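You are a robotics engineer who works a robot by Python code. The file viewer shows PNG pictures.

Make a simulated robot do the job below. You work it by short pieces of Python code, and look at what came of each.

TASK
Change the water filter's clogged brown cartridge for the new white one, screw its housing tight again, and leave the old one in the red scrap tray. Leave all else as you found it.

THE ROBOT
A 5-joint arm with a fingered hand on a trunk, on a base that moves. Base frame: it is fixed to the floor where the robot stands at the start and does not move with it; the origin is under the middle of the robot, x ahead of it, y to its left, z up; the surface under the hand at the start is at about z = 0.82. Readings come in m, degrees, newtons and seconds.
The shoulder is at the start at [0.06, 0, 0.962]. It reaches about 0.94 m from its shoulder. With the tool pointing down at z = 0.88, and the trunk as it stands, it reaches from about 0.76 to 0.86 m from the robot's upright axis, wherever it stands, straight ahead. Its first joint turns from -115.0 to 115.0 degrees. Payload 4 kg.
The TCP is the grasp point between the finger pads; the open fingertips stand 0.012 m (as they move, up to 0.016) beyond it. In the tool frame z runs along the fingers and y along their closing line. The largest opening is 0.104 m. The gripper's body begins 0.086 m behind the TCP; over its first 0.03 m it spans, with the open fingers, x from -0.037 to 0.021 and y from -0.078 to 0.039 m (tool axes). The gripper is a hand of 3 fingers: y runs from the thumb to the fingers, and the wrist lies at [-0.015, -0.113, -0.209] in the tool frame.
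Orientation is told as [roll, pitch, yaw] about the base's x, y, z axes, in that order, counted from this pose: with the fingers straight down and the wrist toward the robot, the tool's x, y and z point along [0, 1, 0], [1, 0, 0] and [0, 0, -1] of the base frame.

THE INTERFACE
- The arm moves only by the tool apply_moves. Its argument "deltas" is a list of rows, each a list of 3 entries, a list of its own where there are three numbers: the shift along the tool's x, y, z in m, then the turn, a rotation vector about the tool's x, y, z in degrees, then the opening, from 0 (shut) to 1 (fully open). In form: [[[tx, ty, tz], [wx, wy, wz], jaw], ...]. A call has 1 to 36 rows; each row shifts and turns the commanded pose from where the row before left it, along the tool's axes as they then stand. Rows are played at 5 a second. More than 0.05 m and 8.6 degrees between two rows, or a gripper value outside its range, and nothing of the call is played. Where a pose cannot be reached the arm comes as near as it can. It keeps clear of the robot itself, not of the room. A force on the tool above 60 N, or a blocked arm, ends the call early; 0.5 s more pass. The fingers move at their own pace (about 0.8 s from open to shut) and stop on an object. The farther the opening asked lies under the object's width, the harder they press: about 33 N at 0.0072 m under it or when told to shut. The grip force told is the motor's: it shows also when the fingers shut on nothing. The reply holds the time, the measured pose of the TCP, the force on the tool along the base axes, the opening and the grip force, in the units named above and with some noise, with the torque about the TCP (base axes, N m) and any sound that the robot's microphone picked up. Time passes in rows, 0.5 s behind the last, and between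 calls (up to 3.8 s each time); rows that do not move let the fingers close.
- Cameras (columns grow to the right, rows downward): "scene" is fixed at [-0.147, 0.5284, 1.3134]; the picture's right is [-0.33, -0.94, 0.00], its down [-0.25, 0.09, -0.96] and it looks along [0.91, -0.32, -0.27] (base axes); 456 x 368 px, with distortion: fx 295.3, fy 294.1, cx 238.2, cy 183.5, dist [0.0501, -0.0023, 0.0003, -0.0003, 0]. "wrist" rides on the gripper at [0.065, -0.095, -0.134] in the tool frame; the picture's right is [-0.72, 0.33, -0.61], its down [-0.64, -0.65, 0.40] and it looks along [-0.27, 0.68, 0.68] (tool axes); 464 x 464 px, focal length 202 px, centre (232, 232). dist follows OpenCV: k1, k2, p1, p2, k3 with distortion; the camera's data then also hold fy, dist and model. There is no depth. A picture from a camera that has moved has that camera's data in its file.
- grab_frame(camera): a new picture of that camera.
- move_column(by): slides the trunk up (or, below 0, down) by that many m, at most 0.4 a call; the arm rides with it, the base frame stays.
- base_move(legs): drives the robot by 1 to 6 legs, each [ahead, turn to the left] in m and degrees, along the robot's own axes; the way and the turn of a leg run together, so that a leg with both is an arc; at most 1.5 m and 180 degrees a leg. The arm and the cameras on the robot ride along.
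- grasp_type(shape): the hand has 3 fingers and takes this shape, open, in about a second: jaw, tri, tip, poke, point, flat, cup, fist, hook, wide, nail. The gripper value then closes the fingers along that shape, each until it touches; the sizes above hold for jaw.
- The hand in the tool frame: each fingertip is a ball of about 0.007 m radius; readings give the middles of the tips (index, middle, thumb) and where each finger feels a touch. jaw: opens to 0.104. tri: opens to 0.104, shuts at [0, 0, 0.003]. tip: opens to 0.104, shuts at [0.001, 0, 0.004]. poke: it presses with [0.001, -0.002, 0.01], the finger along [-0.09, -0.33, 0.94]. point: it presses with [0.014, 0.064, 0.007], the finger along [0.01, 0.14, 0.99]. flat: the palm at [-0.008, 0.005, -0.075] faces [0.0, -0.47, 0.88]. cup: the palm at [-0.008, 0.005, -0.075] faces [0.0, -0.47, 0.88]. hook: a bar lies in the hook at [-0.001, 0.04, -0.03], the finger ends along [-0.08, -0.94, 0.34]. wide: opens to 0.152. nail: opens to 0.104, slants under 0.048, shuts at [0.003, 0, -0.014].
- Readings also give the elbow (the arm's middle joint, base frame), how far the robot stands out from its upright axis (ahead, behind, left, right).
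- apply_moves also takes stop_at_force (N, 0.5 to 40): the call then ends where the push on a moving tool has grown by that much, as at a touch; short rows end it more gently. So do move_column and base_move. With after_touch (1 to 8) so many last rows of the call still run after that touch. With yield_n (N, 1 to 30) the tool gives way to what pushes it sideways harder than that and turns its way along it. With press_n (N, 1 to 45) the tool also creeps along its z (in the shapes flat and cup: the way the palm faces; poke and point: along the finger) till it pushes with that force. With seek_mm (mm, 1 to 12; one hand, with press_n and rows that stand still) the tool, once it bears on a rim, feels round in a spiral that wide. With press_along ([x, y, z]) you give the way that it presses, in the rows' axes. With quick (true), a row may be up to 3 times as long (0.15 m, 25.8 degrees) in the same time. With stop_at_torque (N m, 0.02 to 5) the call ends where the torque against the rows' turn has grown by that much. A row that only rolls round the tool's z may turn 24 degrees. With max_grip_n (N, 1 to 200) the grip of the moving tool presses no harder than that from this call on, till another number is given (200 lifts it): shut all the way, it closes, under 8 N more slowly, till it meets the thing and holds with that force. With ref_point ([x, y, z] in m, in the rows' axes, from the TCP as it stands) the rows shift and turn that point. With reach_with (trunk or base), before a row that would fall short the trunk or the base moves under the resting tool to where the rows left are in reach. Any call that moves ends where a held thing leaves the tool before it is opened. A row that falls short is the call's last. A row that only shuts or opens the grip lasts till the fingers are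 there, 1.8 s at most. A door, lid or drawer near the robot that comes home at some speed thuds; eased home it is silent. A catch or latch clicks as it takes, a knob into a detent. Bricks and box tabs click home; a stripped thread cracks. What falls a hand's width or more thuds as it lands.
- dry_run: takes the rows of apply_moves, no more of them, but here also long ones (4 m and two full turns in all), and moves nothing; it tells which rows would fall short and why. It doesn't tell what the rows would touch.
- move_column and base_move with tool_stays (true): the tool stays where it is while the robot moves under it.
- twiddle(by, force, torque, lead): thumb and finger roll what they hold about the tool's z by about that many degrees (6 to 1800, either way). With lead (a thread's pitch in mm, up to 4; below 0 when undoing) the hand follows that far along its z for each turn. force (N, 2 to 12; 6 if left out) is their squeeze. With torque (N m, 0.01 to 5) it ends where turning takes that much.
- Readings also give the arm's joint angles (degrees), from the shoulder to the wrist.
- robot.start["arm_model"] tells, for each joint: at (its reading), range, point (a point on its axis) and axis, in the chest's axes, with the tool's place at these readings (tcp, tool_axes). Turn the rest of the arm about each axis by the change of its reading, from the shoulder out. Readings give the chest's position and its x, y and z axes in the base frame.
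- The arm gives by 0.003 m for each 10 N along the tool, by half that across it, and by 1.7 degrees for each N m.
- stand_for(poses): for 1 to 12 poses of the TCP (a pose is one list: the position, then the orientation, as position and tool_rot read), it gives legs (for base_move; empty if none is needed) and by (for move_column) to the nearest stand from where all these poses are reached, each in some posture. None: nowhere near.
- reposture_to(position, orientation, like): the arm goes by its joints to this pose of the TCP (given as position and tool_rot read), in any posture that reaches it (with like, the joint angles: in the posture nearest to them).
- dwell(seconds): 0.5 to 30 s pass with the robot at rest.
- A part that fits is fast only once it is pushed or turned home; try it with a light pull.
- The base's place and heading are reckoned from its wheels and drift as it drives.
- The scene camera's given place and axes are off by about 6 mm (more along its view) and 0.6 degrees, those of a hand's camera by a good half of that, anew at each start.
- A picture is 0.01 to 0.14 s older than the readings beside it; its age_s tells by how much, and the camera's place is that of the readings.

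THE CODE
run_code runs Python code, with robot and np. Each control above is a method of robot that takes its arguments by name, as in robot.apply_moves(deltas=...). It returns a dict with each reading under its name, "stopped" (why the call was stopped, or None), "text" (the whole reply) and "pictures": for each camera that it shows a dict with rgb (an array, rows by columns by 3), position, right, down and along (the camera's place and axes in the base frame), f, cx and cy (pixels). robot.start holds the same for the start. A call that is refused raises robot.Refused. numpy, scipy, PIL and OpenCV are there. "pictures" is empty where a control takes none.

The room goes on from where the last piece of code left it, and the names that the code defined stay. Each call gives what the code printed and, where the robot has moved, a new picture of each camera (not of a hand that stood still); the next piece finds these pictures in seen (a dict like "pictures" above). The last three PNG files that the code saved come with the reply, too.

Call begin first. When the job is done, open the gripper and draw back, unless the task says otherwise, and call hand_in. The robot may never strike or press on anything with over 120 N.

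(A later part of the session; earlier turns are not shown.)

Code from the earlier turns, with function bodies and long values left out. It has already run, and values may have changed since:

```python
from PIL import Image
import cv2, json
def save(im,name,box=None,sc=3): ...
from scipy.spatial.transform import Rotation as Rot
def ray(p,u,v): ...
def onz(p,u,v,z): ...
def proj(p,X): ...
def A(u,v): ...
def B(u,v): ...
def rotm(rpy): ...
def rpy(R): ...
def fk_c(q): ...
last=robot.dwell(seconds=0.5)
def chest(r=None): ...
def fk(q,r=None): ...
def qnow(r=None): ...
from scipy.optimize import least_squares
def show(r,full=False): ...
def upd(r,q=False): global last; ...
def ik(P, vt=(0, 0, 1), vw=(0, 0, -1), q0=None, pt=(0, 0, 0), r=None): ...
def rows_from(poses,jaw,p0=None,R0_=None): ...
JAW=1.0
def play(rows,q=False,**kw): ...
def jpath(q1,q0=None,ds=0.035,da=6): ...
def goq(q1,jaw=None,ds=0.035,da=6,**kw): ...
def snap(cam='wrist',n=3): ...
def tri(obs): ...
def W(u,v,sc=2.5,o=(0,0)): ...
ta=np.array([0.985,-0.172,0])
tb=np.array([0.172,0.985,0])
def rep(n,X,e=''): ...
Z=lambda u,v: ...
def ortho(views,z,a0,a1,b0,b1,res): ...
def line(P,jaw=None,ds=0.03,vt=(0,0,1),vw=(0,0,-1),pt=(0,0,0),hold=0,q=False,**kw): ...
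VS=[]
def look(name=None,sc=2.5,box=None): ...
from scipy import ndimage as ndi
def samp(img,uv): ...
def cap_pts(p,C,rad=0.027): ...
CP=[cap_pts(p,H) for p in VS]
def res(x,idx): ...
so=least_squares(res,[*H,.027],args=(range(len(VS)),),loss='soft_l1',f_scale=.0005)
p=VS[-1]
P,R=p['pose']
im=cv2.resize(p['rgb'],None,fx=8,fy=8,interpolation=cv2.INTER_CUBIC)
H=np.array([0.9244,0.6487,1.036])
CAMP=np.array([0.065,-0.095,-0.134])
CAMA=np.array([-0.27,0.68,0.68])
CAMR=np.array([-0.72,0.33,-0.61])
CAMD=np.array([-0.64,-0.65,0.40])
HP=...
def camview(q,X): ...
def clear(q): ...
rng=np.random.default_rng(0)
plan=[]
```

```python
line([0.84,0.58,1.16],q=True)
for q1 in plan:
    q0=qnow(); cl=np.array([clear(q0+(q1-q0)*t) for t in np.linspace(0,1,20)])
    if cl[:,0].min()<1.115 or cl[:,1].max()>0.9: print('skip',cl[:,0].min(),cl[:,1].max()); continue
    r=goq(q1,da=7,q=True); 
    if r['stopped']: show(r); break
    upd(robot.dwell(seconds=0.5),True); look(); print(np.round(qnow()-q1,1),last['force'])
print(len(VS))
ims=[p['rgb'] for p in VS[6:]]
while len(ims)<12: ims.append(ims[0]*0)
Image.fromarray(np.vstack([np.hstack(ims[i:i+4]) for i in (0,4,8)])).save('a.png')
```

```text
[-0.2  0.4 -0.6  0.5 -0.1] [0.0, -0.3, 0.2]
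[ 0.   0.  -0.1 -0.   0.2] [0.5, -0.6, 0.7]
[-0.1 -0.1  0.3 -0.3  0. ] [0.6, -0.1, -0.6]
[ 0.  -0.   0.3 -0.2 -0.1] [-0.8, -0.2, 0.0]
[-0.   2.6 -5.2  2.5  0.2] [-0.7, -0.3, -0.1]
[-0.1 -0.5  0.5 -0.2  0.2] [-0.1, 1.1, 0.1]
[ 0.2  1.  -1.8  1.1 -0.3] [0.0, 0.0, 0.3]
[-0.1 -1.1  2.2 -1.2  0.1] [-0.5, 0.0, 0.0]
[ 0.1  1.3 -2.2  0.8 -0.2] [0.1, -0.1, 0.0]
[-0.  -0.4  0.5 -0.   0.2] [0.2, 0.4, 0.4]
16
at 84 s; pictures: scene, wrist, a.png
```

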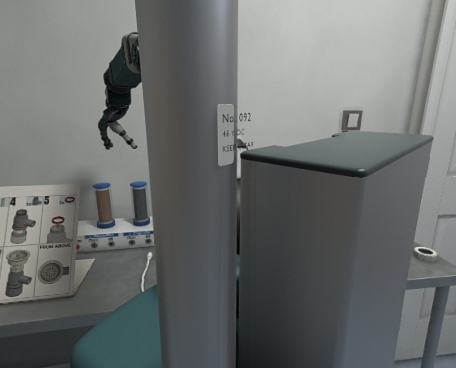

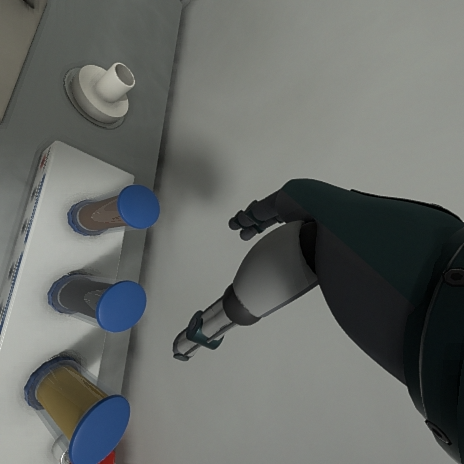

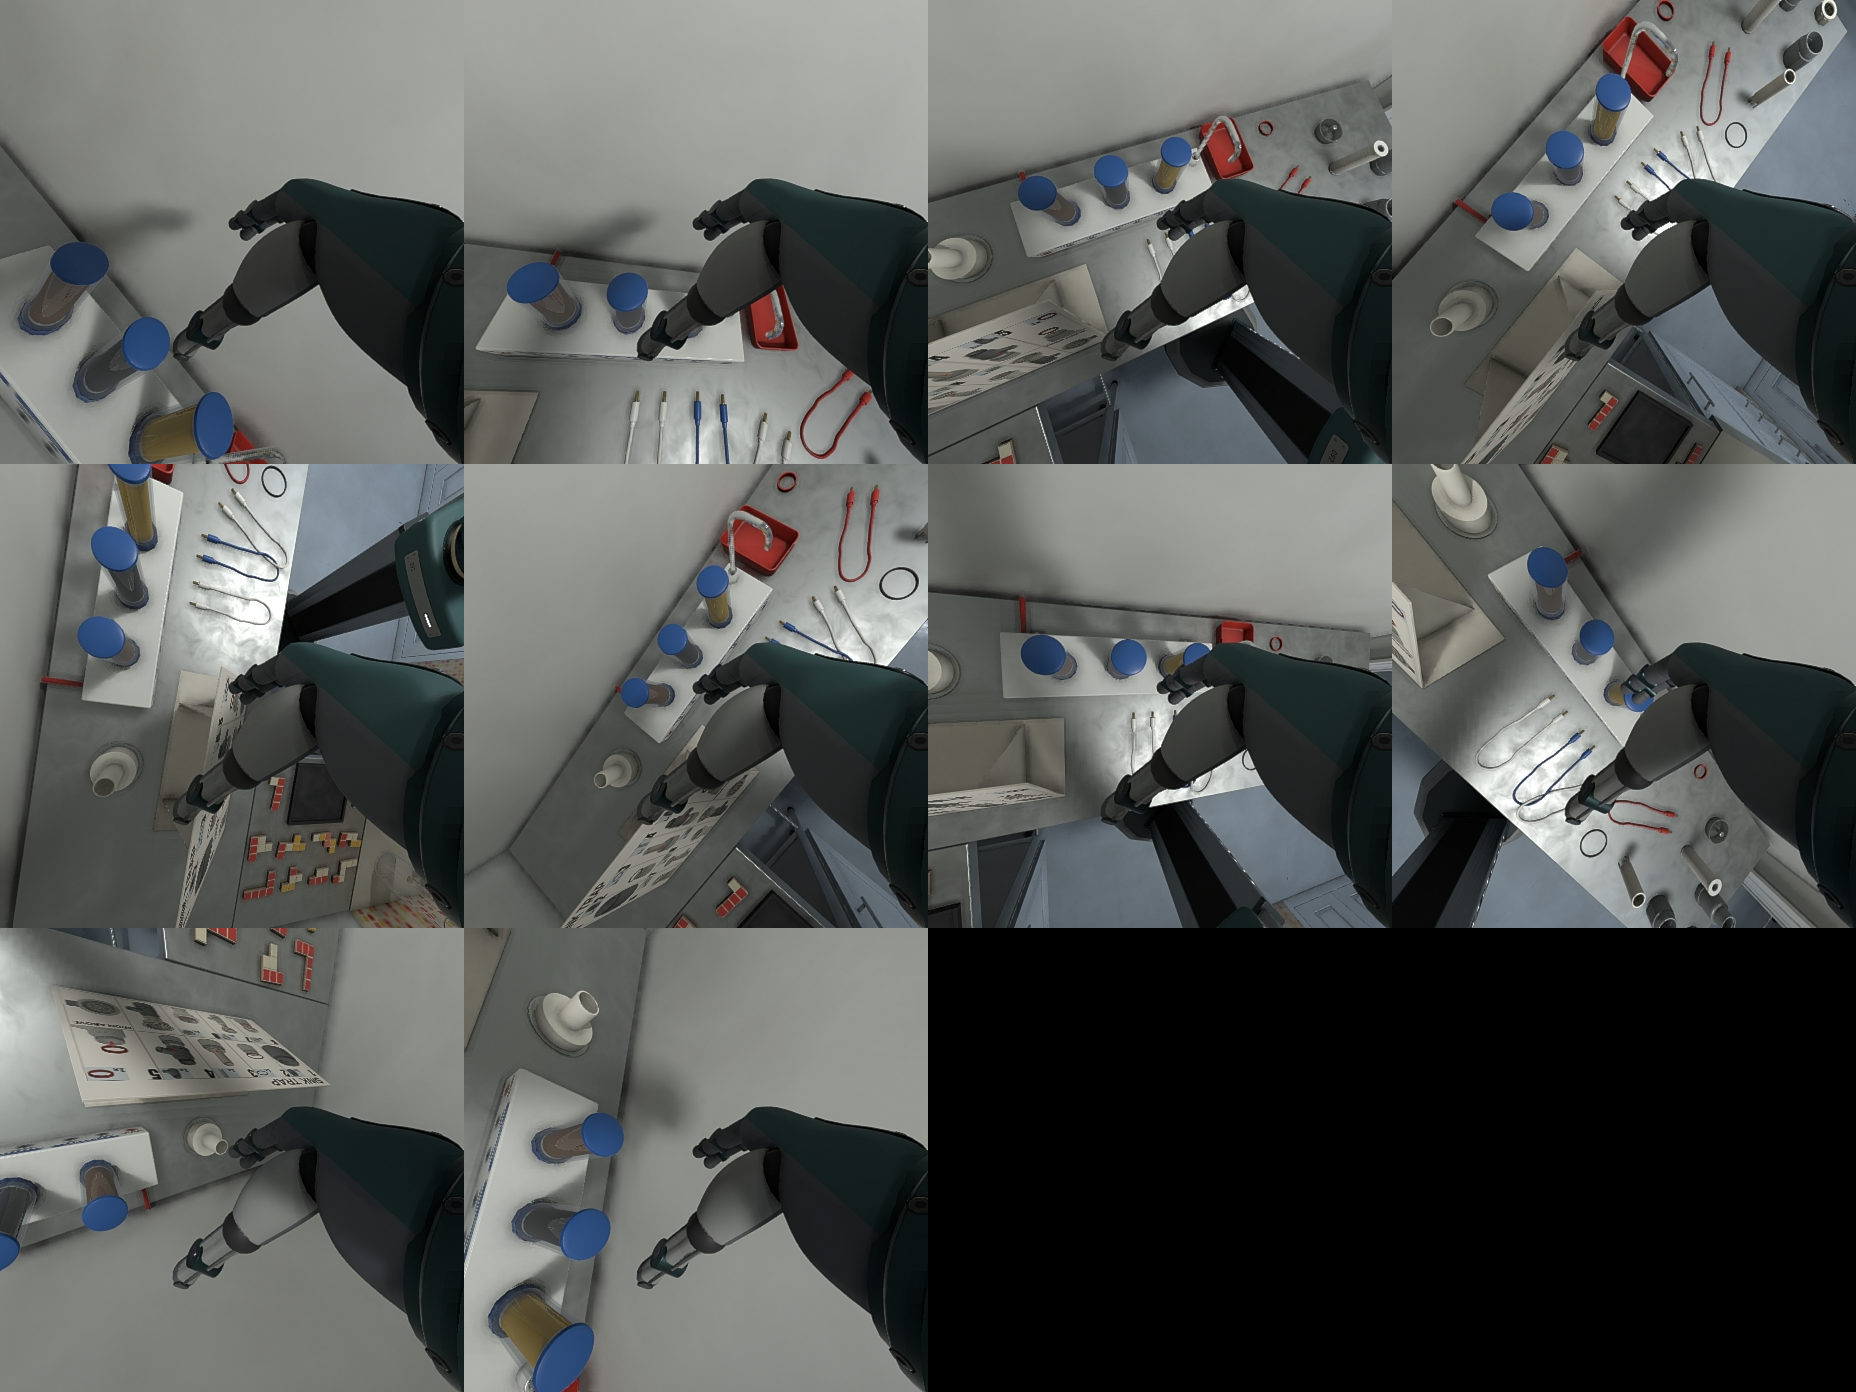

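```python
def cal(p,x):
    Rc=np.array([p['right'],p['down'],p['along']]).T
    U,_,Vt=np.linalg.svd(Rc);Rc=U@Vt
    R2=Rc@Rot.from_rotvec(x[3:6]).as_matrix()
    o=dict(p);o['position']=np.array(p['position'])+Rc@x[:3];o['right'],o['down'],o['along']=R2.T
    return o
def onzv(p,uv,z):
    d=p['along']+np.outer((uv[:,0]-p['cx'])/p['f'],p['right'])+np.outer((uv[:,1]-p['cy'])/p['f'],p['down'])
    return p['position']+d*((z-p['position'][2])/d[:,2])[:,None]
Cs=[H,H-0.115*tb,H-0.23*tb]
OBS=[]
for i,p in enumerate(VS):
    for k,C in enumerate(Cs):
        u,v=proj(p,C)[0]
        if not(30<u<434 and 30<v<434): continue
        try: pts=cap_pts(p,C)
        except Exception as e: continue
        X=onzv(cal(p,np.zeros(6)),pts,C[2]); 
        s2=least_squares(lambda y:np.hypot(X[:,0]-y[0],X[:,1]-y[1])-y[2],[C[0],C[1],.028])
        ok=np.std(s2.fun)<0.001 and abs(s2.x[2]-.0286)<.003
        print(i,k,s2.x,round(np.std(s2.fun),4),ok)
        if ok: OBS.append((i,k,pts))
def res(x):
    out=[]
    for i,k,pts in OBS:
        p=cal(VS[i],x[:6]); c=x[6+2*k:8+2*k]
        e=[np.linalg.norm(onzv(p,pts,x[12]-t)[:,:2]-c,axis=1)-x[13] for t in (0,x[14])]
        out.append(np.minimum(*e))
    return np.concatenate(out+[x[:3]*.3,x[3:6]*.1,[(x[14]-.002)]])
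so=least_squares(res,[0]*6+[*Cs[0][:2],*Cs[1][:2],*Cs[2][:2],1.037,.028,.002],loss='soft_l1',f_scale=.0007)
print(so.x[:3],np.degrees(so.x[3:6]),so.x[6:],np.std(so.fun))
CAL=so.x[:6].copy()
```

```text
0 0 [0.9243 0.6485 0.0286] 0.0005 True
0 1 [0.9044 0.5298 0.0286] 0.0004 True
0 2 [0.8846 0.411  0.0291] 0.0007 True
1 0 [0.9253 0.6511 0.0295] 0.0009 True
1 1 [0.9063 0.535  0.0281] 0.0023 False
1 2 [1.6075 0.4025 0.7516] 0.0003 False
2 0 [0.9248 0.6486 0.0285] 0.0003 True
2 1 [1.0418 0.5901 0.0312] 0.0008 True
2 2 [0.885  0.4112 0.0291] 0.0007 True
3 0 [0.9249 0.6477 0.0285] 0.0002 True
3 1 [0.9059 0.5276 0.0287] 0.0012 False
4 0 [0.9241 0.6491 0.0284] 0.0003 True
4 1 [0.9042 0.5307 0.0288] 0.0005 True
5 0 [0.9217 0.6488 0.0281] 0.0005 True
5 1 [0.9306 0.5948 0.0016] 0.0001 False
5 2 [0.8839 0.4144 0.0292] 0.0008 True
6 0 [0.9229 0.6492 0.0285] 0.0005 True
6 1 [0.9031 0.5311 0.0283] 0.0004 True
6 2 [0.8834 0.4127 0.0289] 0.0006 True
7 0 [0.9292 0.6511 0.0288] 0.0004 True
7 1 [0.909  0.5316 0.0284] 0.0004 True
7 2 [1.0203 0.4113 0.0016] 0.0006 False
8 0 [0.9361 0.6504 0.0287] 0.0004 True
8 1 [0.9154 0.5302 0.0287] 0.0004 True
8 2 [0.8952 0.4104 0.0285] 0.0004 True
9 0 [0.9381 0.6448 0.0282] 0.0003 True
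9 1 [0.9178 0.526  0.0281] 0.0003 True
9 2 [0.8975 0.407  0.0285] 0.0005 True
10 0 [0.938  0.6421 0.0283] 0.0002 True
10 1 [0.916  0.5225 0.0293] 0.0038 False
11 0 [0.939  0.6436 0.0289] 0.0004 True
11 1 [0.9185 0.5233 0.0288] 0.0005 True
11 2 [0.8984 0.4029 0.0287] 0.0004 True
12 0 [0.9335 0.6515 0.0281] 0.0003 True
12 1 [0.9134 0.5325 0.0279] 0.0004 True
12 2 [ 20.514  -20.1137  28.4886] 0.0005 False
13 0 [0.9266 0.6505 0.0285] 0.0004 True
13 1 [0.906  0.5314 0.0282] 0.0004 True
13 2 [0.8773 0.4068 0.0007] 0.0002 False
14 0 [0.9234 0.6367 0.0284] 0.0003 True
15 0 [0.9205 0.6453 0.0282] 0.0004 True
15 1 [0.9011 0.5282 0.0282] 0.0004 True
15 2 [0.882  0.411  0.0287] 0.001 False
[0.0045 0.0016 0.0048] [-0.2214  0.269   0.3258] [0.9296 0.6433 0.9089 0.5252 0.8881 0.4066 1.0368 0.0276 0.0043] 0.025426530657036855
at 84 s; pictures: none, as the robot has not moved
```

```python
OBS=[o for o in OBS if (o[0],o[1])!=(2,1)]
so=least_squares(res,so.x,loss='soft_l1',f_scale=.0007)
print(so.x[:3],np.degrees(so.x[3:6]),so.x[6:],np.std(so.fun))
CAL=so.x[:6].copy(); XS=so.x.copy()
for i,k,pts in OBS:
    if k: continue
    p=cal(VS[i],CAL)
    s2=least_squares(lambda c:np.minimum(*[np.linalg.norm(onzv(p,pts,XS[12]-t)[:,:2]-c,axis=1)-XS[13] for t in (0,XS[14])]),XS[6:8]); print(i,(s2.x-XS[6:8])*1000)
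p=cal(VS[5],CAL); P,R=p['pose']
print(proj(p,P+np.array(last['fingertips'])@R.T))
H=np.array([XS[6],XS[7],XS[12]])
```

```text
[0.0033 0.0021 0.0043] [-0.0667  0.5243  0.2184] [0.93   0.6434 0.9093 0.5247 0.889  0.4055 1.0358 0.0278 0.004 ] 0.0008646701641395615
0 [ 0.3622 -0.7125]
1 [2.5191 1.7233]
2 [ 0.4964 -0.2459]
3 [-0.0286 -0.6351]
4 [-0.1068  0.4382]
5 [-1.6162 -0.2706]
6 [0.0088 0.6081]
7 [-0.414  -0.5112]
8 [-0.2266  0.4045]
9 [-0.0479 -0.424 ]
10 [-0.2471  1.3398]
11 [ 0.7371 -1.5802]
12 [-0.2982  0.5384]
13 [ 0.0819 -0.9022]
14 [-0.4993 -0.3802]
15 [0.5851 1.0643]
[[236.0514 221.3451]
 [246.2721 231.5395]
 [189.3529 338.6289]]
at 84 s; pictures: none, as the robot has not moved
```

```python
C_=lambda i:cal(VS[i],CAL)
def M(i,u,v): 
    k=i-6; return (C_(i),(u-464*(k%4),v-464*(k//4)))
rep('card back R',*tri([(C_(0),W(80,720)),(C_(1),W(169,569)),(C_(2),W(87,838)),(C_(4),W(142,853)),M(13,1504,640)]))
rep('card top R',*tri([(C_(1),W(60,193)),(C_(5),(46,210)),M(14,80,1101)]))
rep('filter FL top',*tri([(C_(0),W(96,512)),(C_(1),W(172,371)),(C_(2),W(116,626)),(C_(4),W(188,632))]))
rep('filter BL top',*tri([(C_(0),W(297,461)),(C_(1),W(341,348)),(C_(2),W(318,557)),(C_(4),W(388,570))]))
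rep('white top',*tri([M(8,1381,148),M(13,1714,886)]))
rep('tube top',*tri([M(9,1790,76),M(13,1639,901)]))
rep('red ring',*tri([M(8,1266,128),M(9,1665,10),M(11,786,481),M(13,1700,771),(C_(1),W(795,975))]))
o=ortho([C_(13),C_(11),C_(7),C_(9)],0.83,.38,1.0,-.15,.95,.0012)
Image.fromarray(np.vstack([np.hstack(o[:2]),np.hstack(o[2:])])).save('a.png')
```

```text
card back R [0.8141 0.6737 0.8221] a,b= 0.686 0.804 [0.0008 0.0015 0.0009 0.0021 0.0035]
card top R [0.7739 0.6806 1.0854] a,b= 0.645 0.803 [0.0004 0.0006 0.0007]
filter FL top [0.8861 0.7606 0.8832] a,b= 0.742 0.902 [0.0021 0.0011 0.0007 0.0015]
filter BL top [1.0113 0.7385 0.8853] a,b= 0.869 0.901 [0.0017 0.0008 0.001  0.0004]
white top [ 0.6816 -0.1456  0.9443] a,b= 0.696 -0.026 [0.0024 0.0024]
tube top [0.5436 0.0126 0.9159] a,b= 0.533 0.106 [0. 0.]
red ring [0.9078 0.0019 0.8252] a,b= 0.894 0.158 [0.0033 0.0019 0.0026 0.0004 0.0015]
at 84 s; pictures: a.png
```

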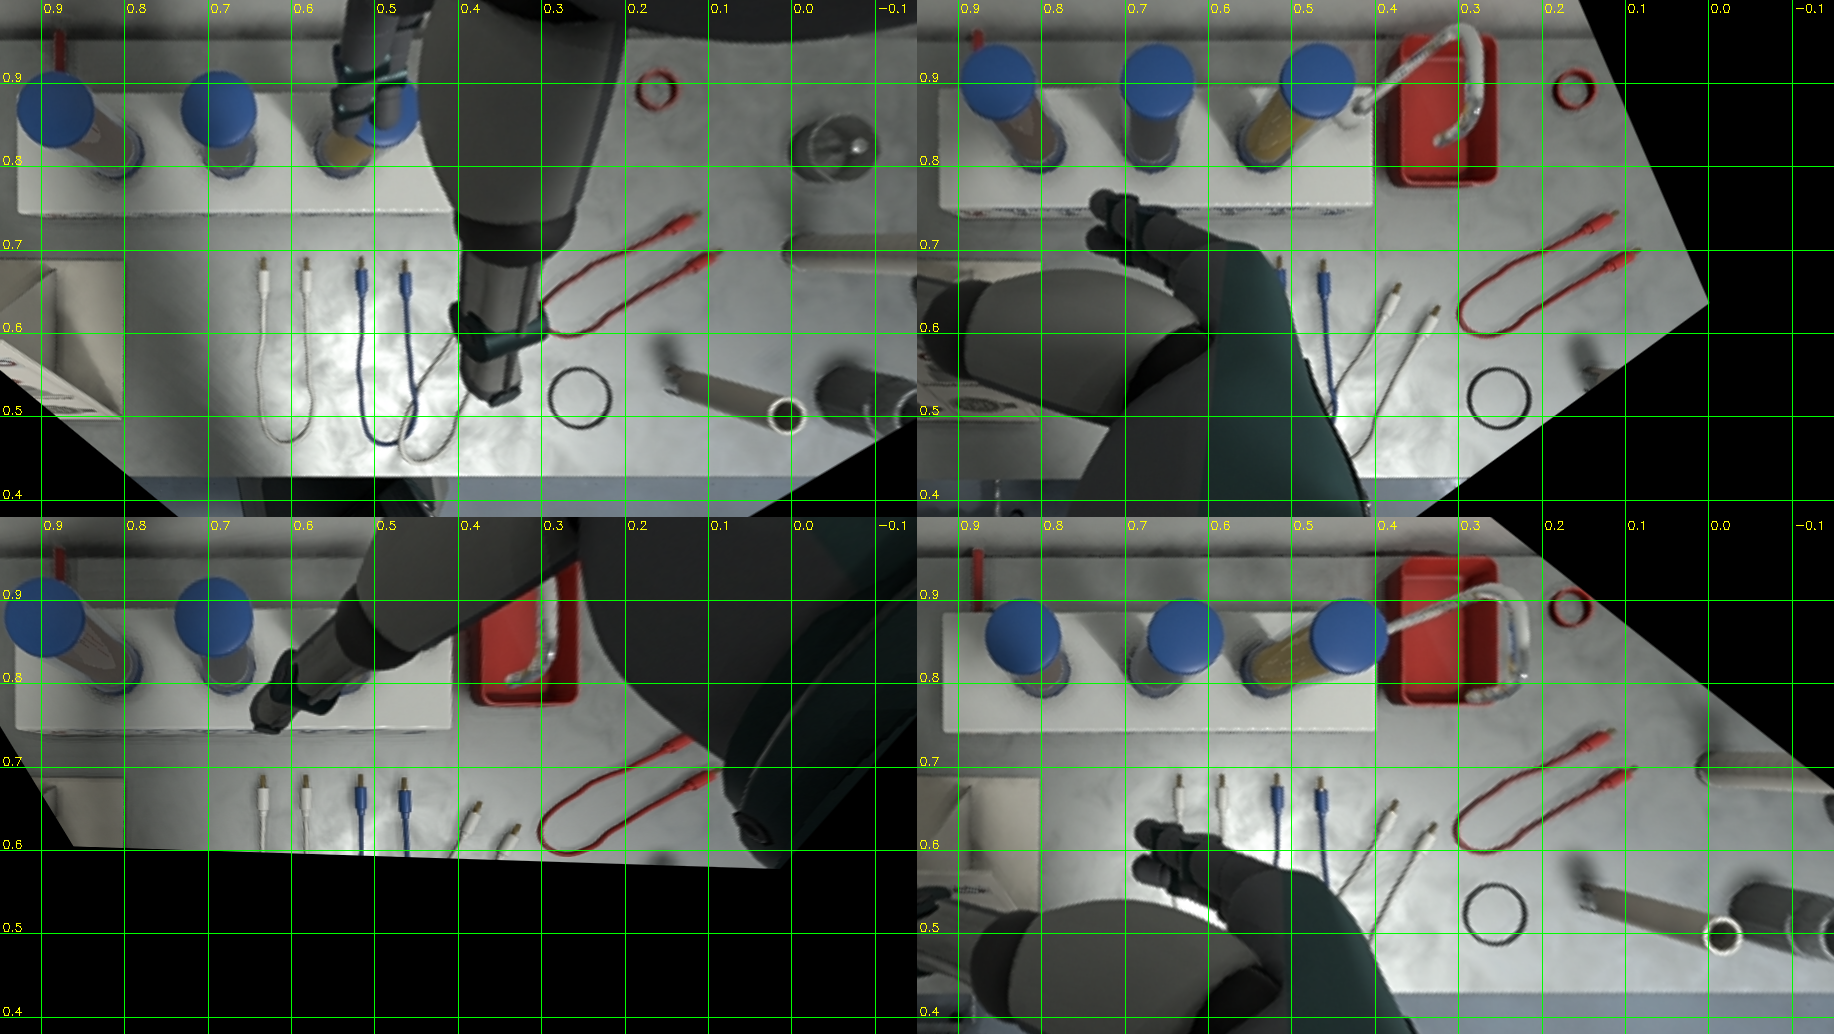

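```python
q,e=ik(H+[0,0,0.10]); print(q,e); goq(q,q=True)
r=upd(robot.grasp_type(shape='tip')); print(r['fingertips'])
def pos(): return np.array(last['position'])
def moveto(P,jaw=None,ds=0.03,**kw):
    # straight line, tool down, with the model's offset taken out
    off=fk(qnow())[0]-pos()
    return line(np.array(P)+off,jaw,ds,**kw)
moveto(H+[0,0,0.04],q=True); moveto(H+[0,0,0.04]); print(fk(qnow())[0]-pos())
moveto(H+[0,0,-0.018],ds=0.01,stop_at_force=5); print(last['text'])
look('a.png'); save(snap('scene')['rgb'],'b.png',(40,90,180,260),7)
```

```text
[13.7371 50.6987 45.789  46.5185  0.0089] 2.622694386921815e-16
t:86.5 | position:[0.9283, 0.6444, 1.1361] | tool_rot:[0.0, 0.2, 16.3] | force:[-0.8, 0.3, 0.5] | torque:[-0.02, -0.01, -0.04] | width:0.0979 | finger_force:0.1 | joint angles:[13.7, 50.7, 0.0, 45.6, 0.0, 46.7, -0.1]
[[-0.0003, 0.0577, 0.0021], [-0.0087, -0.0029, -0.042], [-0.0007, -0.0586, 0.0013]]
t:88.3 | position:[0.9313, 0.6443, 1.0759] | tool_rot:[-0.1, 0.2, 16.2] | force:[0.5, 0.8, 0.0] | torque:[0.02, 0.0, -0.03] | width:0.0978 | finger_force:0.1 | joint angles:[13.8, 52.5, 0.0, 52.0, 0.0, 38.6, -0.2]
    {"joints allow a turn about the tool's z of": [0.0, 0.0]}
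[ 0.0005 -0.0015  0.0008]
t:91.2 | position:[0.9286, 0.642, 1.0179] | tool_rot:[0.3, 0.0, 16.0] | force:[0.5, -0.5, 0.3] | torque:[0.02, 0.01, 0.02] | width:0.0978 | finger_force:0.1 | joint angles:[13.9, 54.8, 0.0, 57.1, 0.0, 31.1, 0.2]
    {"joints allow a turn about the tool's z of": [0.0, 0.0]}
t: 91.2
position: [0.9286, 0.642, 1.0179]
tool_rot: [0.3, 0.0, 16.0]
force: [0.5, -0.5, 0.3]
torque: [0.02, 0.01, 0.02]
width: 0.0978
finger_force: 0.1
shape: tip
fingertips: [[-0.0003, 0.0577, 0.0021], [-0.0088, -0.0035, -0.0467], [0.0003, -0.0596, 0.0025]]
joint angles: [13.9, 54.8, 0.0, 57.1, 0.0, 31.1, 0.2]
elbow: [0.4927, 0.5008, 1.3242]
joints allow a turn about the tool's z of: [0.0, 0.0]
trunk travel left (down, up): [-0.675, 0.315]
robot x, y, heading: [0.1558, 0.3873, 30.2]
stands out: [0.864, 0.286, 0.326, 0.326]
chest position: [0.1565, 0.3867, 1.1617]
chest axes: [[0.8658, 0.5003, -0.0002], [-0.5003, 0.8658, 0.0], [0.0002, 0.0001, 1.0]]
at 92 s; pictures: scene, wrist, a.png, b.png
```

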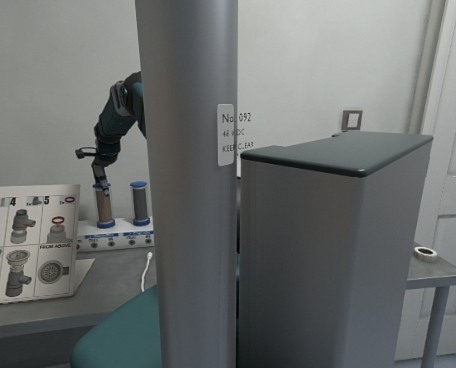

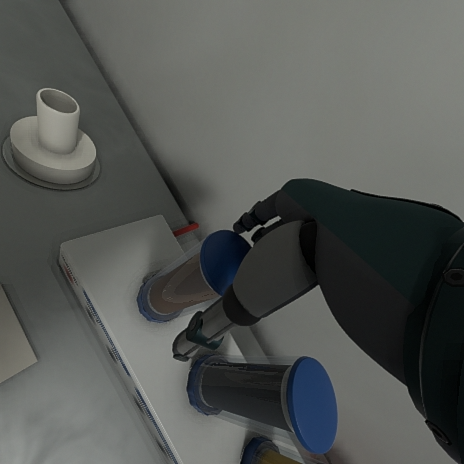

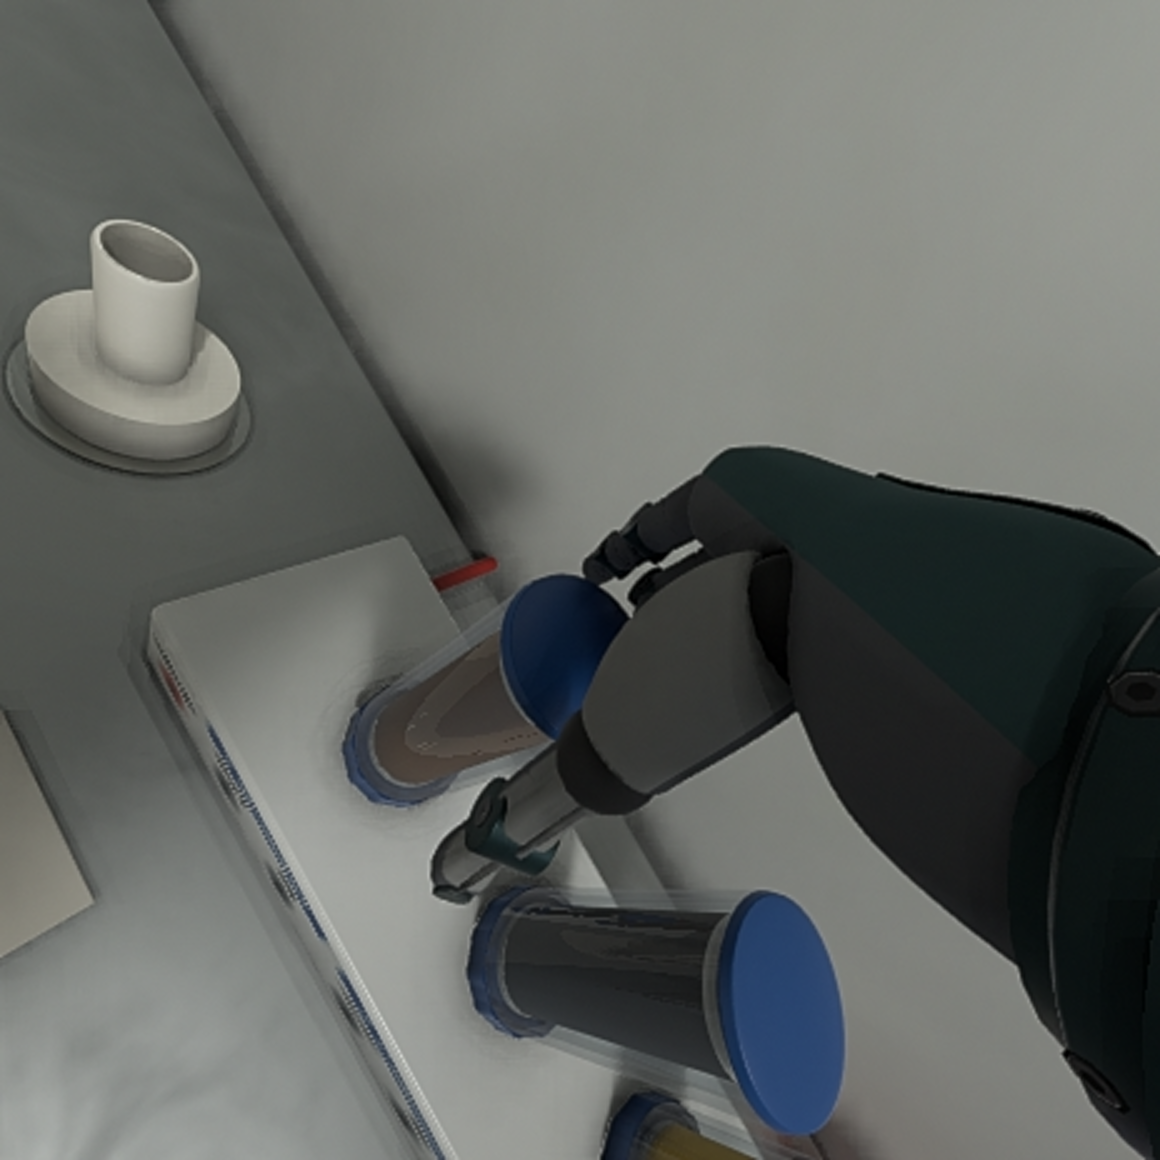

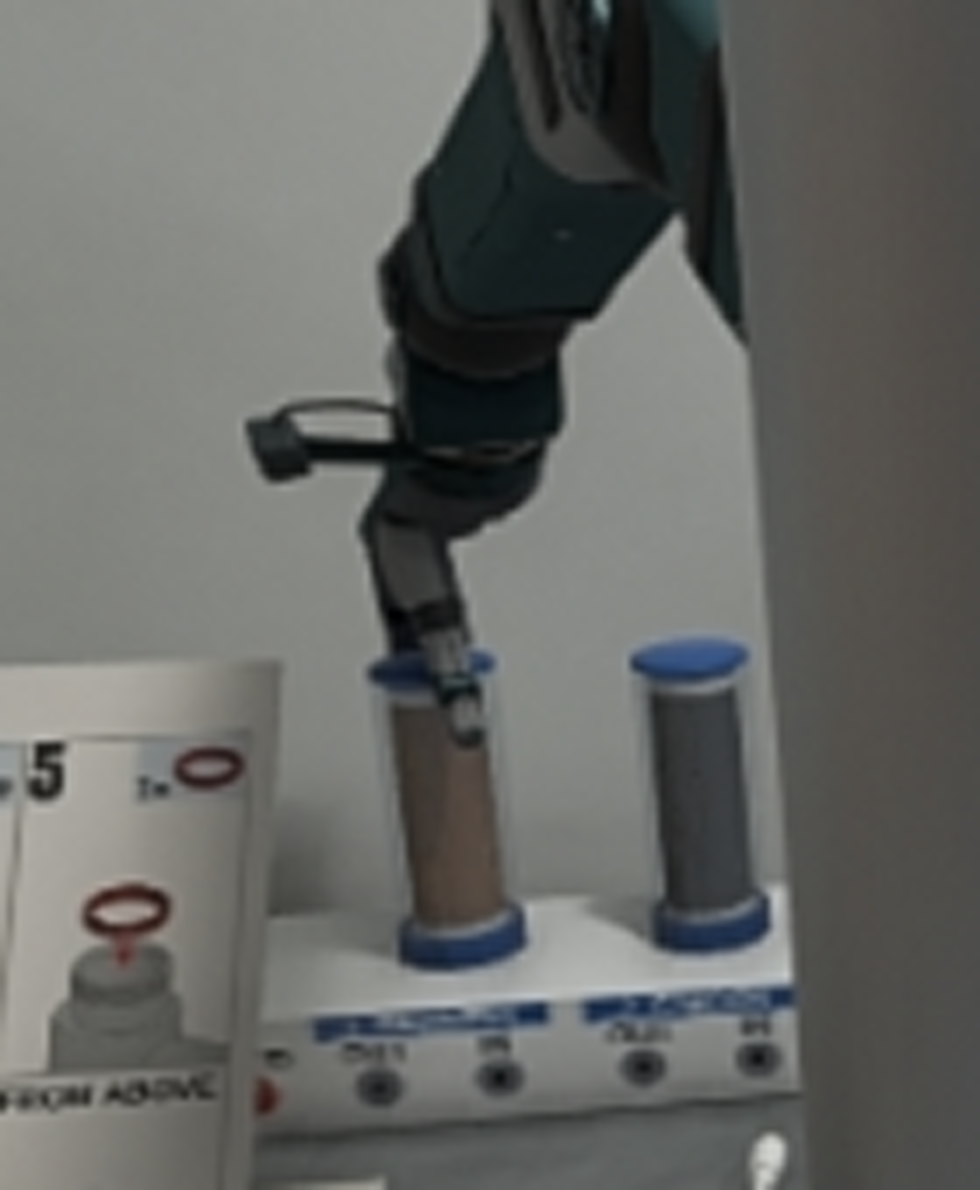

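```python
def still(n,jaw=None,**kw):
    return play([[[0,0,0],[0,0,0],JAW if jaw is None else jaw]]*n,**kw)
def meanpose(n=4):
    P=[];Rr=[];F=[];T=[]
    for i in range(n):
        r=upd(robot.dwell(seconds=0.5),True);P.append(r['position']);Rr.append(r['tool_rot']);F.append(r['mean force']);T.append(r['torque'])
    return np.mean(P,0),np.mean(Rr,0),np.mean(F,0),np.mean(T,0),np.std(P,0)
print(meanpose(6))
def shift(d,jaw=None,ds=0.01,**kw):
    return line(fk(qnow())[0]+np.array(d),jaw,ds,**kw)
G=H+[0,0,-0.018]
P=meanpose()[0]; shift(G-P); print(meanpose())
r=still(6,0.0,max_grip_n=8); print(r['text'])
print(meanpose())
```

```text
(array([0.9285, 0.6421, 1.0183]), array([ 0.3,  0. , 16. ]), array([-0.01  ,  0.0717, -0.0683]), array([-0.0183, -0.0033, -0.0083]), array([0., 0., 0.]))
t:100.5 | position:[0.9306, 0.6439, 1.0182] | tool_rot:[0.3, 0.0, 16.0] | force:[-0.1, -0.1, 0.4] | torque:[0.03, 0.01, 0.01] | width:0.0978 | finger_force:0.0 | joint angles:[13.8, 55.3, 0.0, 56.5, 0.0, 31.3, 0.2]
    {"joints allow a turn about the tool's z of": [0.0, 0.0]}
(array([0.9304, 0.6439, 1.0184]), array([ 0.3,  0. , 16. ]), array([-0.01  , -0.005 ,  0.0825]), array([ 0.0025, -0.0075, -0.0125]), array([0., 0., 0.]))
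t:106.2 | position:[0.9304, 0.6439, 1.0184] | tool_rot:[0.3, 0.0, 16.0] | force:[-0.1, 0.0, -0.1] | mean force:[0.09, -0.03, 0.17] | torque:[0.0, 0.03, 0.01] | width:0.0504 | finger_force:8.2 | joint angles:[13.8, 55.2, 0.0, 56.5, 0.0, 31.3, 0.2]
    {'touch': [[0.0001, 0.0279, 0.0038], None, [-0.0001, -0.0276, 0.0034]], "joints allow a turn about the tool's z of": [0.0, 0.0]}
t: 106.2
position: [0.9304, 0.6439, 1.0184]
tool_rot: [0.3, 0.0, 16.0]
force: [-0.1, 0.0, -0.1]
mean force: [0.09, -0.03, 0.17]
torque: [0.0, 0.03, 0.01]
width: 0.0504
finger_force: 8.2
shape: tip
fingertips: [[-0.0002, 0.0331, 0.0033], [-0.0092, -0.0038, -0.0573], [0.0, -0.0325, 0.0028]]
touch: [[0.0001, 0.0279, 0.0038], -, [-0.0001, -0.0276, 0.0034]]
joint angles: [13.8, 55.2, 0.0, 56.5, 0.0, 31.3, 0.2]
elbow: [0.4982, 0.5004, 1.3258]
joints allow a turn about the tool's z of: [0.0, 0.0]
trunk travel left (down, up): [-0.675, 0.315]
robot x, y, heading: [0.1558, 0.3873, 30.2]
stands out: [0.854, 0.286, 0.326, 0.326]
chest position: [0.1564, 0.3868, 1.1617]
chest axes: [[0.8658, 0.5003, -0.0001], [-0.5003, 0.8658, -0.0001], [0.0, 0.0001, 1.0]]
(array([0.9304, 0.6439, 1.0184]), array([ 0.3,  0. , 16. ]), array([-0.25 ,  0.05 ,  0.075]), array([0.005, 0.   , 0.015]), array([0., 0., 0.]))
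at 108 s; pictures: scene, wrist
```

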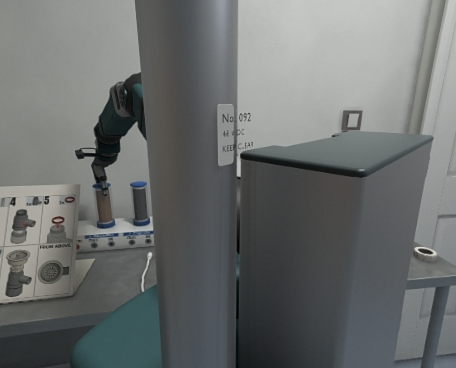

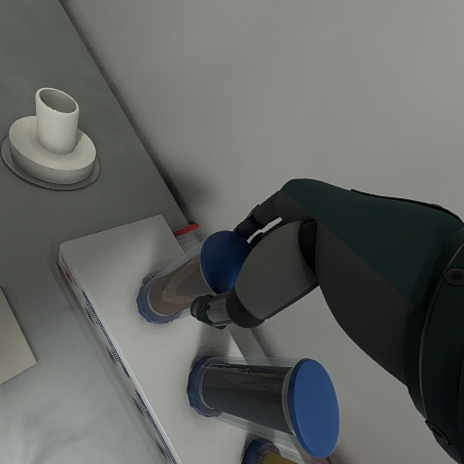

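```python
G=pos().copy(); GR=np.array(last['tool_rot']); GQ=qnow()
b0=snap(n=5); S1=snap('scene',8)
try:
    r=upd(robot.twiddle(by=-45,force=12)); print(r['text'])
except robot.Refused as e: print('refused',e)
b1=snap(n=5)
Image.fromarray(np.hstack([cv2.resize(b['rgb'][220:340,120:260],None,fx=6,fy=6,interpolation=cv2.INTER_CUBIC) for b in (b0,b1)])).save('a.png')
```

```text
t:115.2 | position:[0.931, 0.6423, 1.0189] | tool_rot:[0.3, 0.0, 16.0] | force:[-0.1, 0.1, 0.2] | torque:[0.0, -0.01, 0.01] | width:0.0616 | finger_force:0.0 | joint angles:[13.8, 55.3, 0.0, 56.2, 0.0, 31.4, 0.2]
    {'fingers rolled': -45.0, 'strokes': 3}
t: 115.2
position: [0.931, 0.6423, 1.0189]
tool_rot: [0.3, 0.0, 16.0]
force: [-0.1, 0.1, 0.2]
torque: [0.0, -0.01, 0.01]
width: 0.0616
finger_force: 0.0
shape: tip
fingertips: [[0.0002, 0.0375, 0.0044], [-0.0091, -0.003, -0.0499], [0.0006, -0.0374, 0.003]]
joint angles: [13.8, 55.3, 0.0, 56.2, 0.0, 31.4, 0.2]
elbow: [0.4923, 0.5004, 1.3255]
trunk travel left (down, up): [-0.675, 0.315]
robot x, y, heading: [0.1558, 0.3873, 30.2]
stands out: [0.856, 0.286, 0.326, 0.326]
chest position: [0.1564, 0.3867, 1.1617]
chest axes: [[0.8659, 0.5002, -0.0001], [-0.5002, 0.8659, 0.0], [0.0001, 0.0, 1.0]]
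fingers rolled: -45.0
strokes: 3
at 115 s; pictures: scene, wrist, a.png
```

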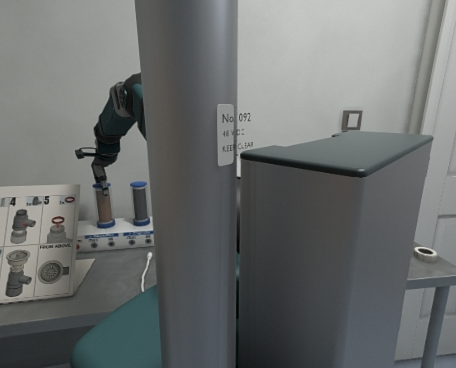

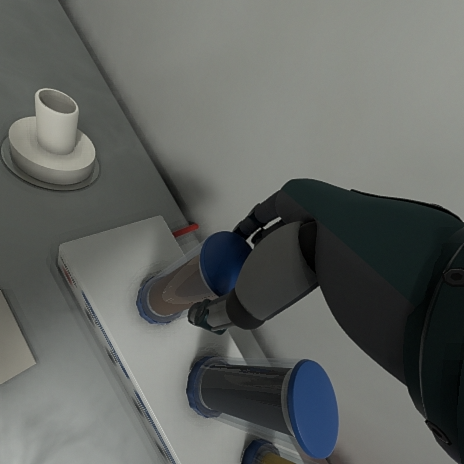

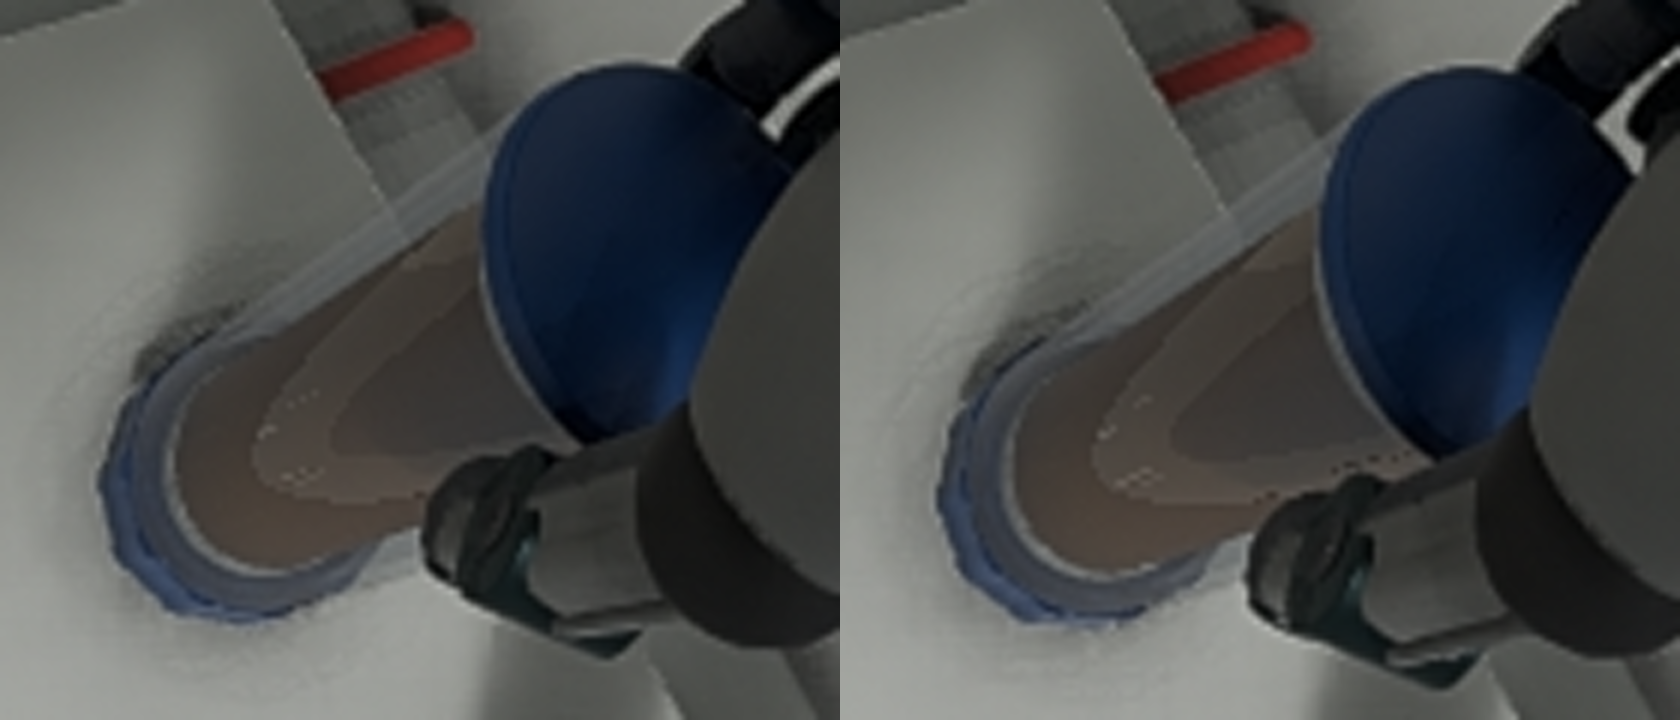

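```python
r=upd(robot.twiddle(by=-180,force=12,lead=-3)); print(r['text'])
b2=snap(n=5); S2=snap('scene',8)
def side(ims,box,sc,name):
    Image.fromarray(np.hstack([cv2.resize(b['rgb'][box[1]:box[3],box[0]:box[2]],None,fx=sc,fy=sc,interpolation=cv2.INTER_CUBIC) for b in ims])).save(name)
side([b1,b2],(120,220,260,340),6,'a.png'); side([S1,S2],(80,170,155,240),11,'b.png')
```

```text
stopped:the wrist has no room to roll | t:118.3 | position:[0.9313, 0.6425, 1.0186] | tool_rot:[0.3, 0.0, 16.0] | force:[1.5, 0.4, 0.3] | mean force:[1.0, -0.15, -0.23] | torque:[0.01, -0.02, 0.0] | width:0.0502 | finger_force:11.8 | joint angles:[13.8, 55.4, 0.0, 56.2, 0.0, 31.4, 0.2]
    {'touch': [[0.0002, 0.0277, 0.0045], None, [0.0002, -0.0291, 0.0026]], 'fingers rolled': 0.0, 'strokes': 0}
t: 118.3
position: [0.9313, 0.6425, 1.0186]
tool_rot: [0.3, 0.0, 16.0]
force: [1.5, 0.4, 0.3]
mean force: [1.0, -0.15, -0.23]
torque: [0.01, -0.02, 0.0]
width: 0.0502
finger_force: 11.8
shape: tip
fingertips: [[-0.0005, 0.0322, 0.0038], [-0.0092, -0.003, -0.0588], [0.0002, -0.0337, 0.0029]]
touch: [[0.0002, 0.0277, 0.0045], -, [0.0002, -0.0291, 0.0026]]
joint angles: [13.8, 55.4, 0.0, 56.2, 0.0, 31.4, 0.2]
elbow: [0.4923, 0.5004, 1.3255]
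trunk travel left (down, up): [-0.675, 0.315]
robot x, y, heading: [0.1558, 0.3873, 30.2]
stands out: [0.854, 0.286, 0.326, 0.326]
chest position: [0.1566, 0.3868, 1.1617]
chest axes: [[0.8658, 0.5003, -0.0003], [-0.5003, 0.8658, 0.0001], [0.0003, 0.0001, 1.0]]
fingers rolled: 0.0
strokes: 0
stopped: the wrist has no room to roll
at 118 s; pictures: scene, wrist, a.png, b.png
```

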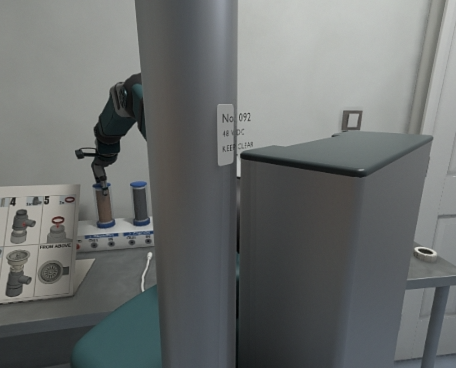

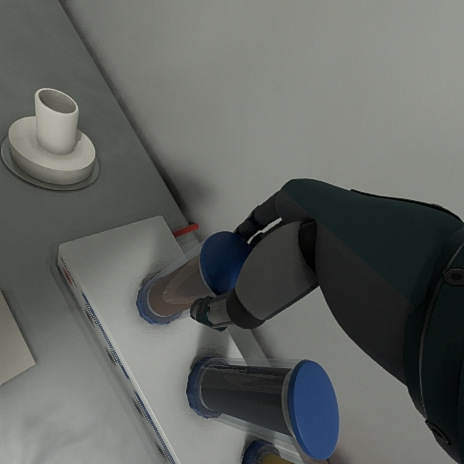

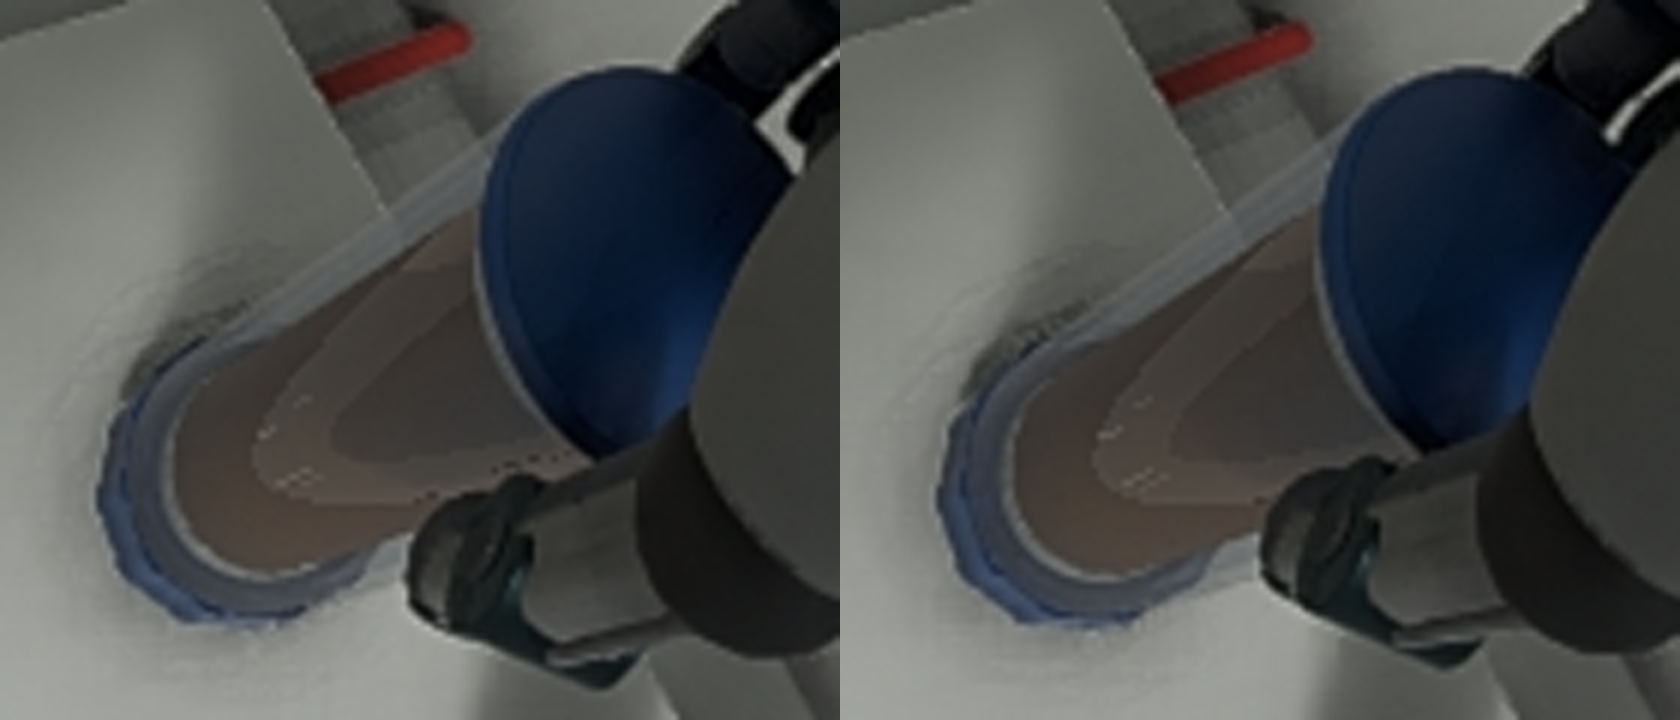

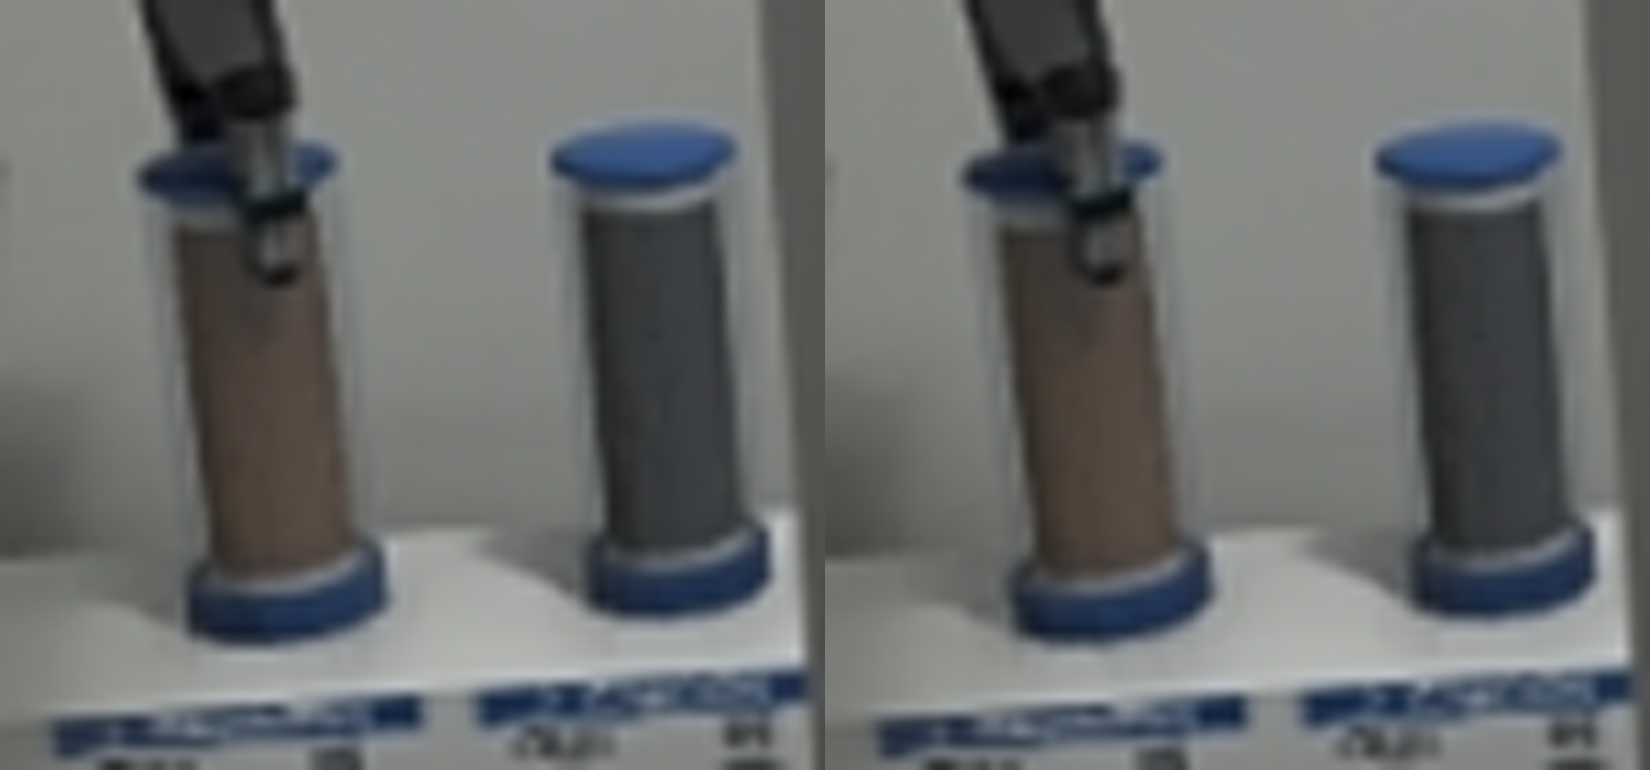

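```python
def unwrap(p,z=0.895,C=None,r0=0.02,r1=0.04):
    C=H if C is None else C
    p=cal(p,CAL); an=np.radians(np.arange(60,260,0.25)); rr=np.arange(r0,r1,0.0001)
    X=np.stack([C[0]+np.outer(rr,np.cos(an)),C[1]+np.outer(rr,np.sin(an)),np.full((len(rr),len(an)),z)],-1)
    uv=proj(p,X.reshape(-1,3)).reshape(len(rr),len(an),2).astype(np.float32)
    o=cv2.remap(p['rgb'],uv[...,0],uv[...,1],cv2.INTER_CUBIC)
    return o
seq=[b0,b1,b2]
for i in range(3):
    r=upd(robot.twiddle(by=-10,force=12)); seq.append(snap(n=5))
o=np.vstack([unwrap(b) for b in seq]); Image.fromarray(cv2.resize(np.clip(o*1.6,0,255).astype(np.uint8),None,fx=1.5,fy=1)).save('a.png')
```

```text
t:121.4 | position:[0.9309, 0.6423, 1.0189] | tool_rot:[0.3, 0.0, 16.0] | force:[-0.3, -0.2, 0.0] | torque:[-0.02, -0.04, -0.05] | width:0.0611 | finger_force:0.1 | joint angles:[13.8, 55.3, 0.0, 56.2, 0.0, 31.4, 0.2]
    {'fingers rolled': -10.0, 'strokes': 1}
t:126.7 | position:[0.9312, 0.6422, 1.0184] | tool_rot:[0.3, 0.0, 16.0] | force:[-0.1, -0.2, 0.4] | mean force:[0.99, -0.15, -0.07] | torque:[-0.01, -0.01, 0.03] | width:0.0617 | finger_force:0.0 | joint angles:[13.8, 55.4, 0.0, 56.2, 0.0, 31.4, 0.2]
    {'fingers rolled': -8.0, 'strokes': 1}
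t:132.0 | position:[0.9314, 0.643, 1.0183] | tool_rot:[0.3, 0.0, 16.0] | force:[0.0, -0.3, -0.2] | mean force:[-0.08, -0.44, -0.12] | torque:[0.01, -0.01, 0.0] | width:0.0609 | finger_force:0.1 | joint angles:[13.9, 55.3, 0.0, 56.3, 0.0, 31.3, 0.2]
    {'fingers rolled': -9.0, 'strokes': 1}
at 132 s; pictures: scene, wrist, a.png
```

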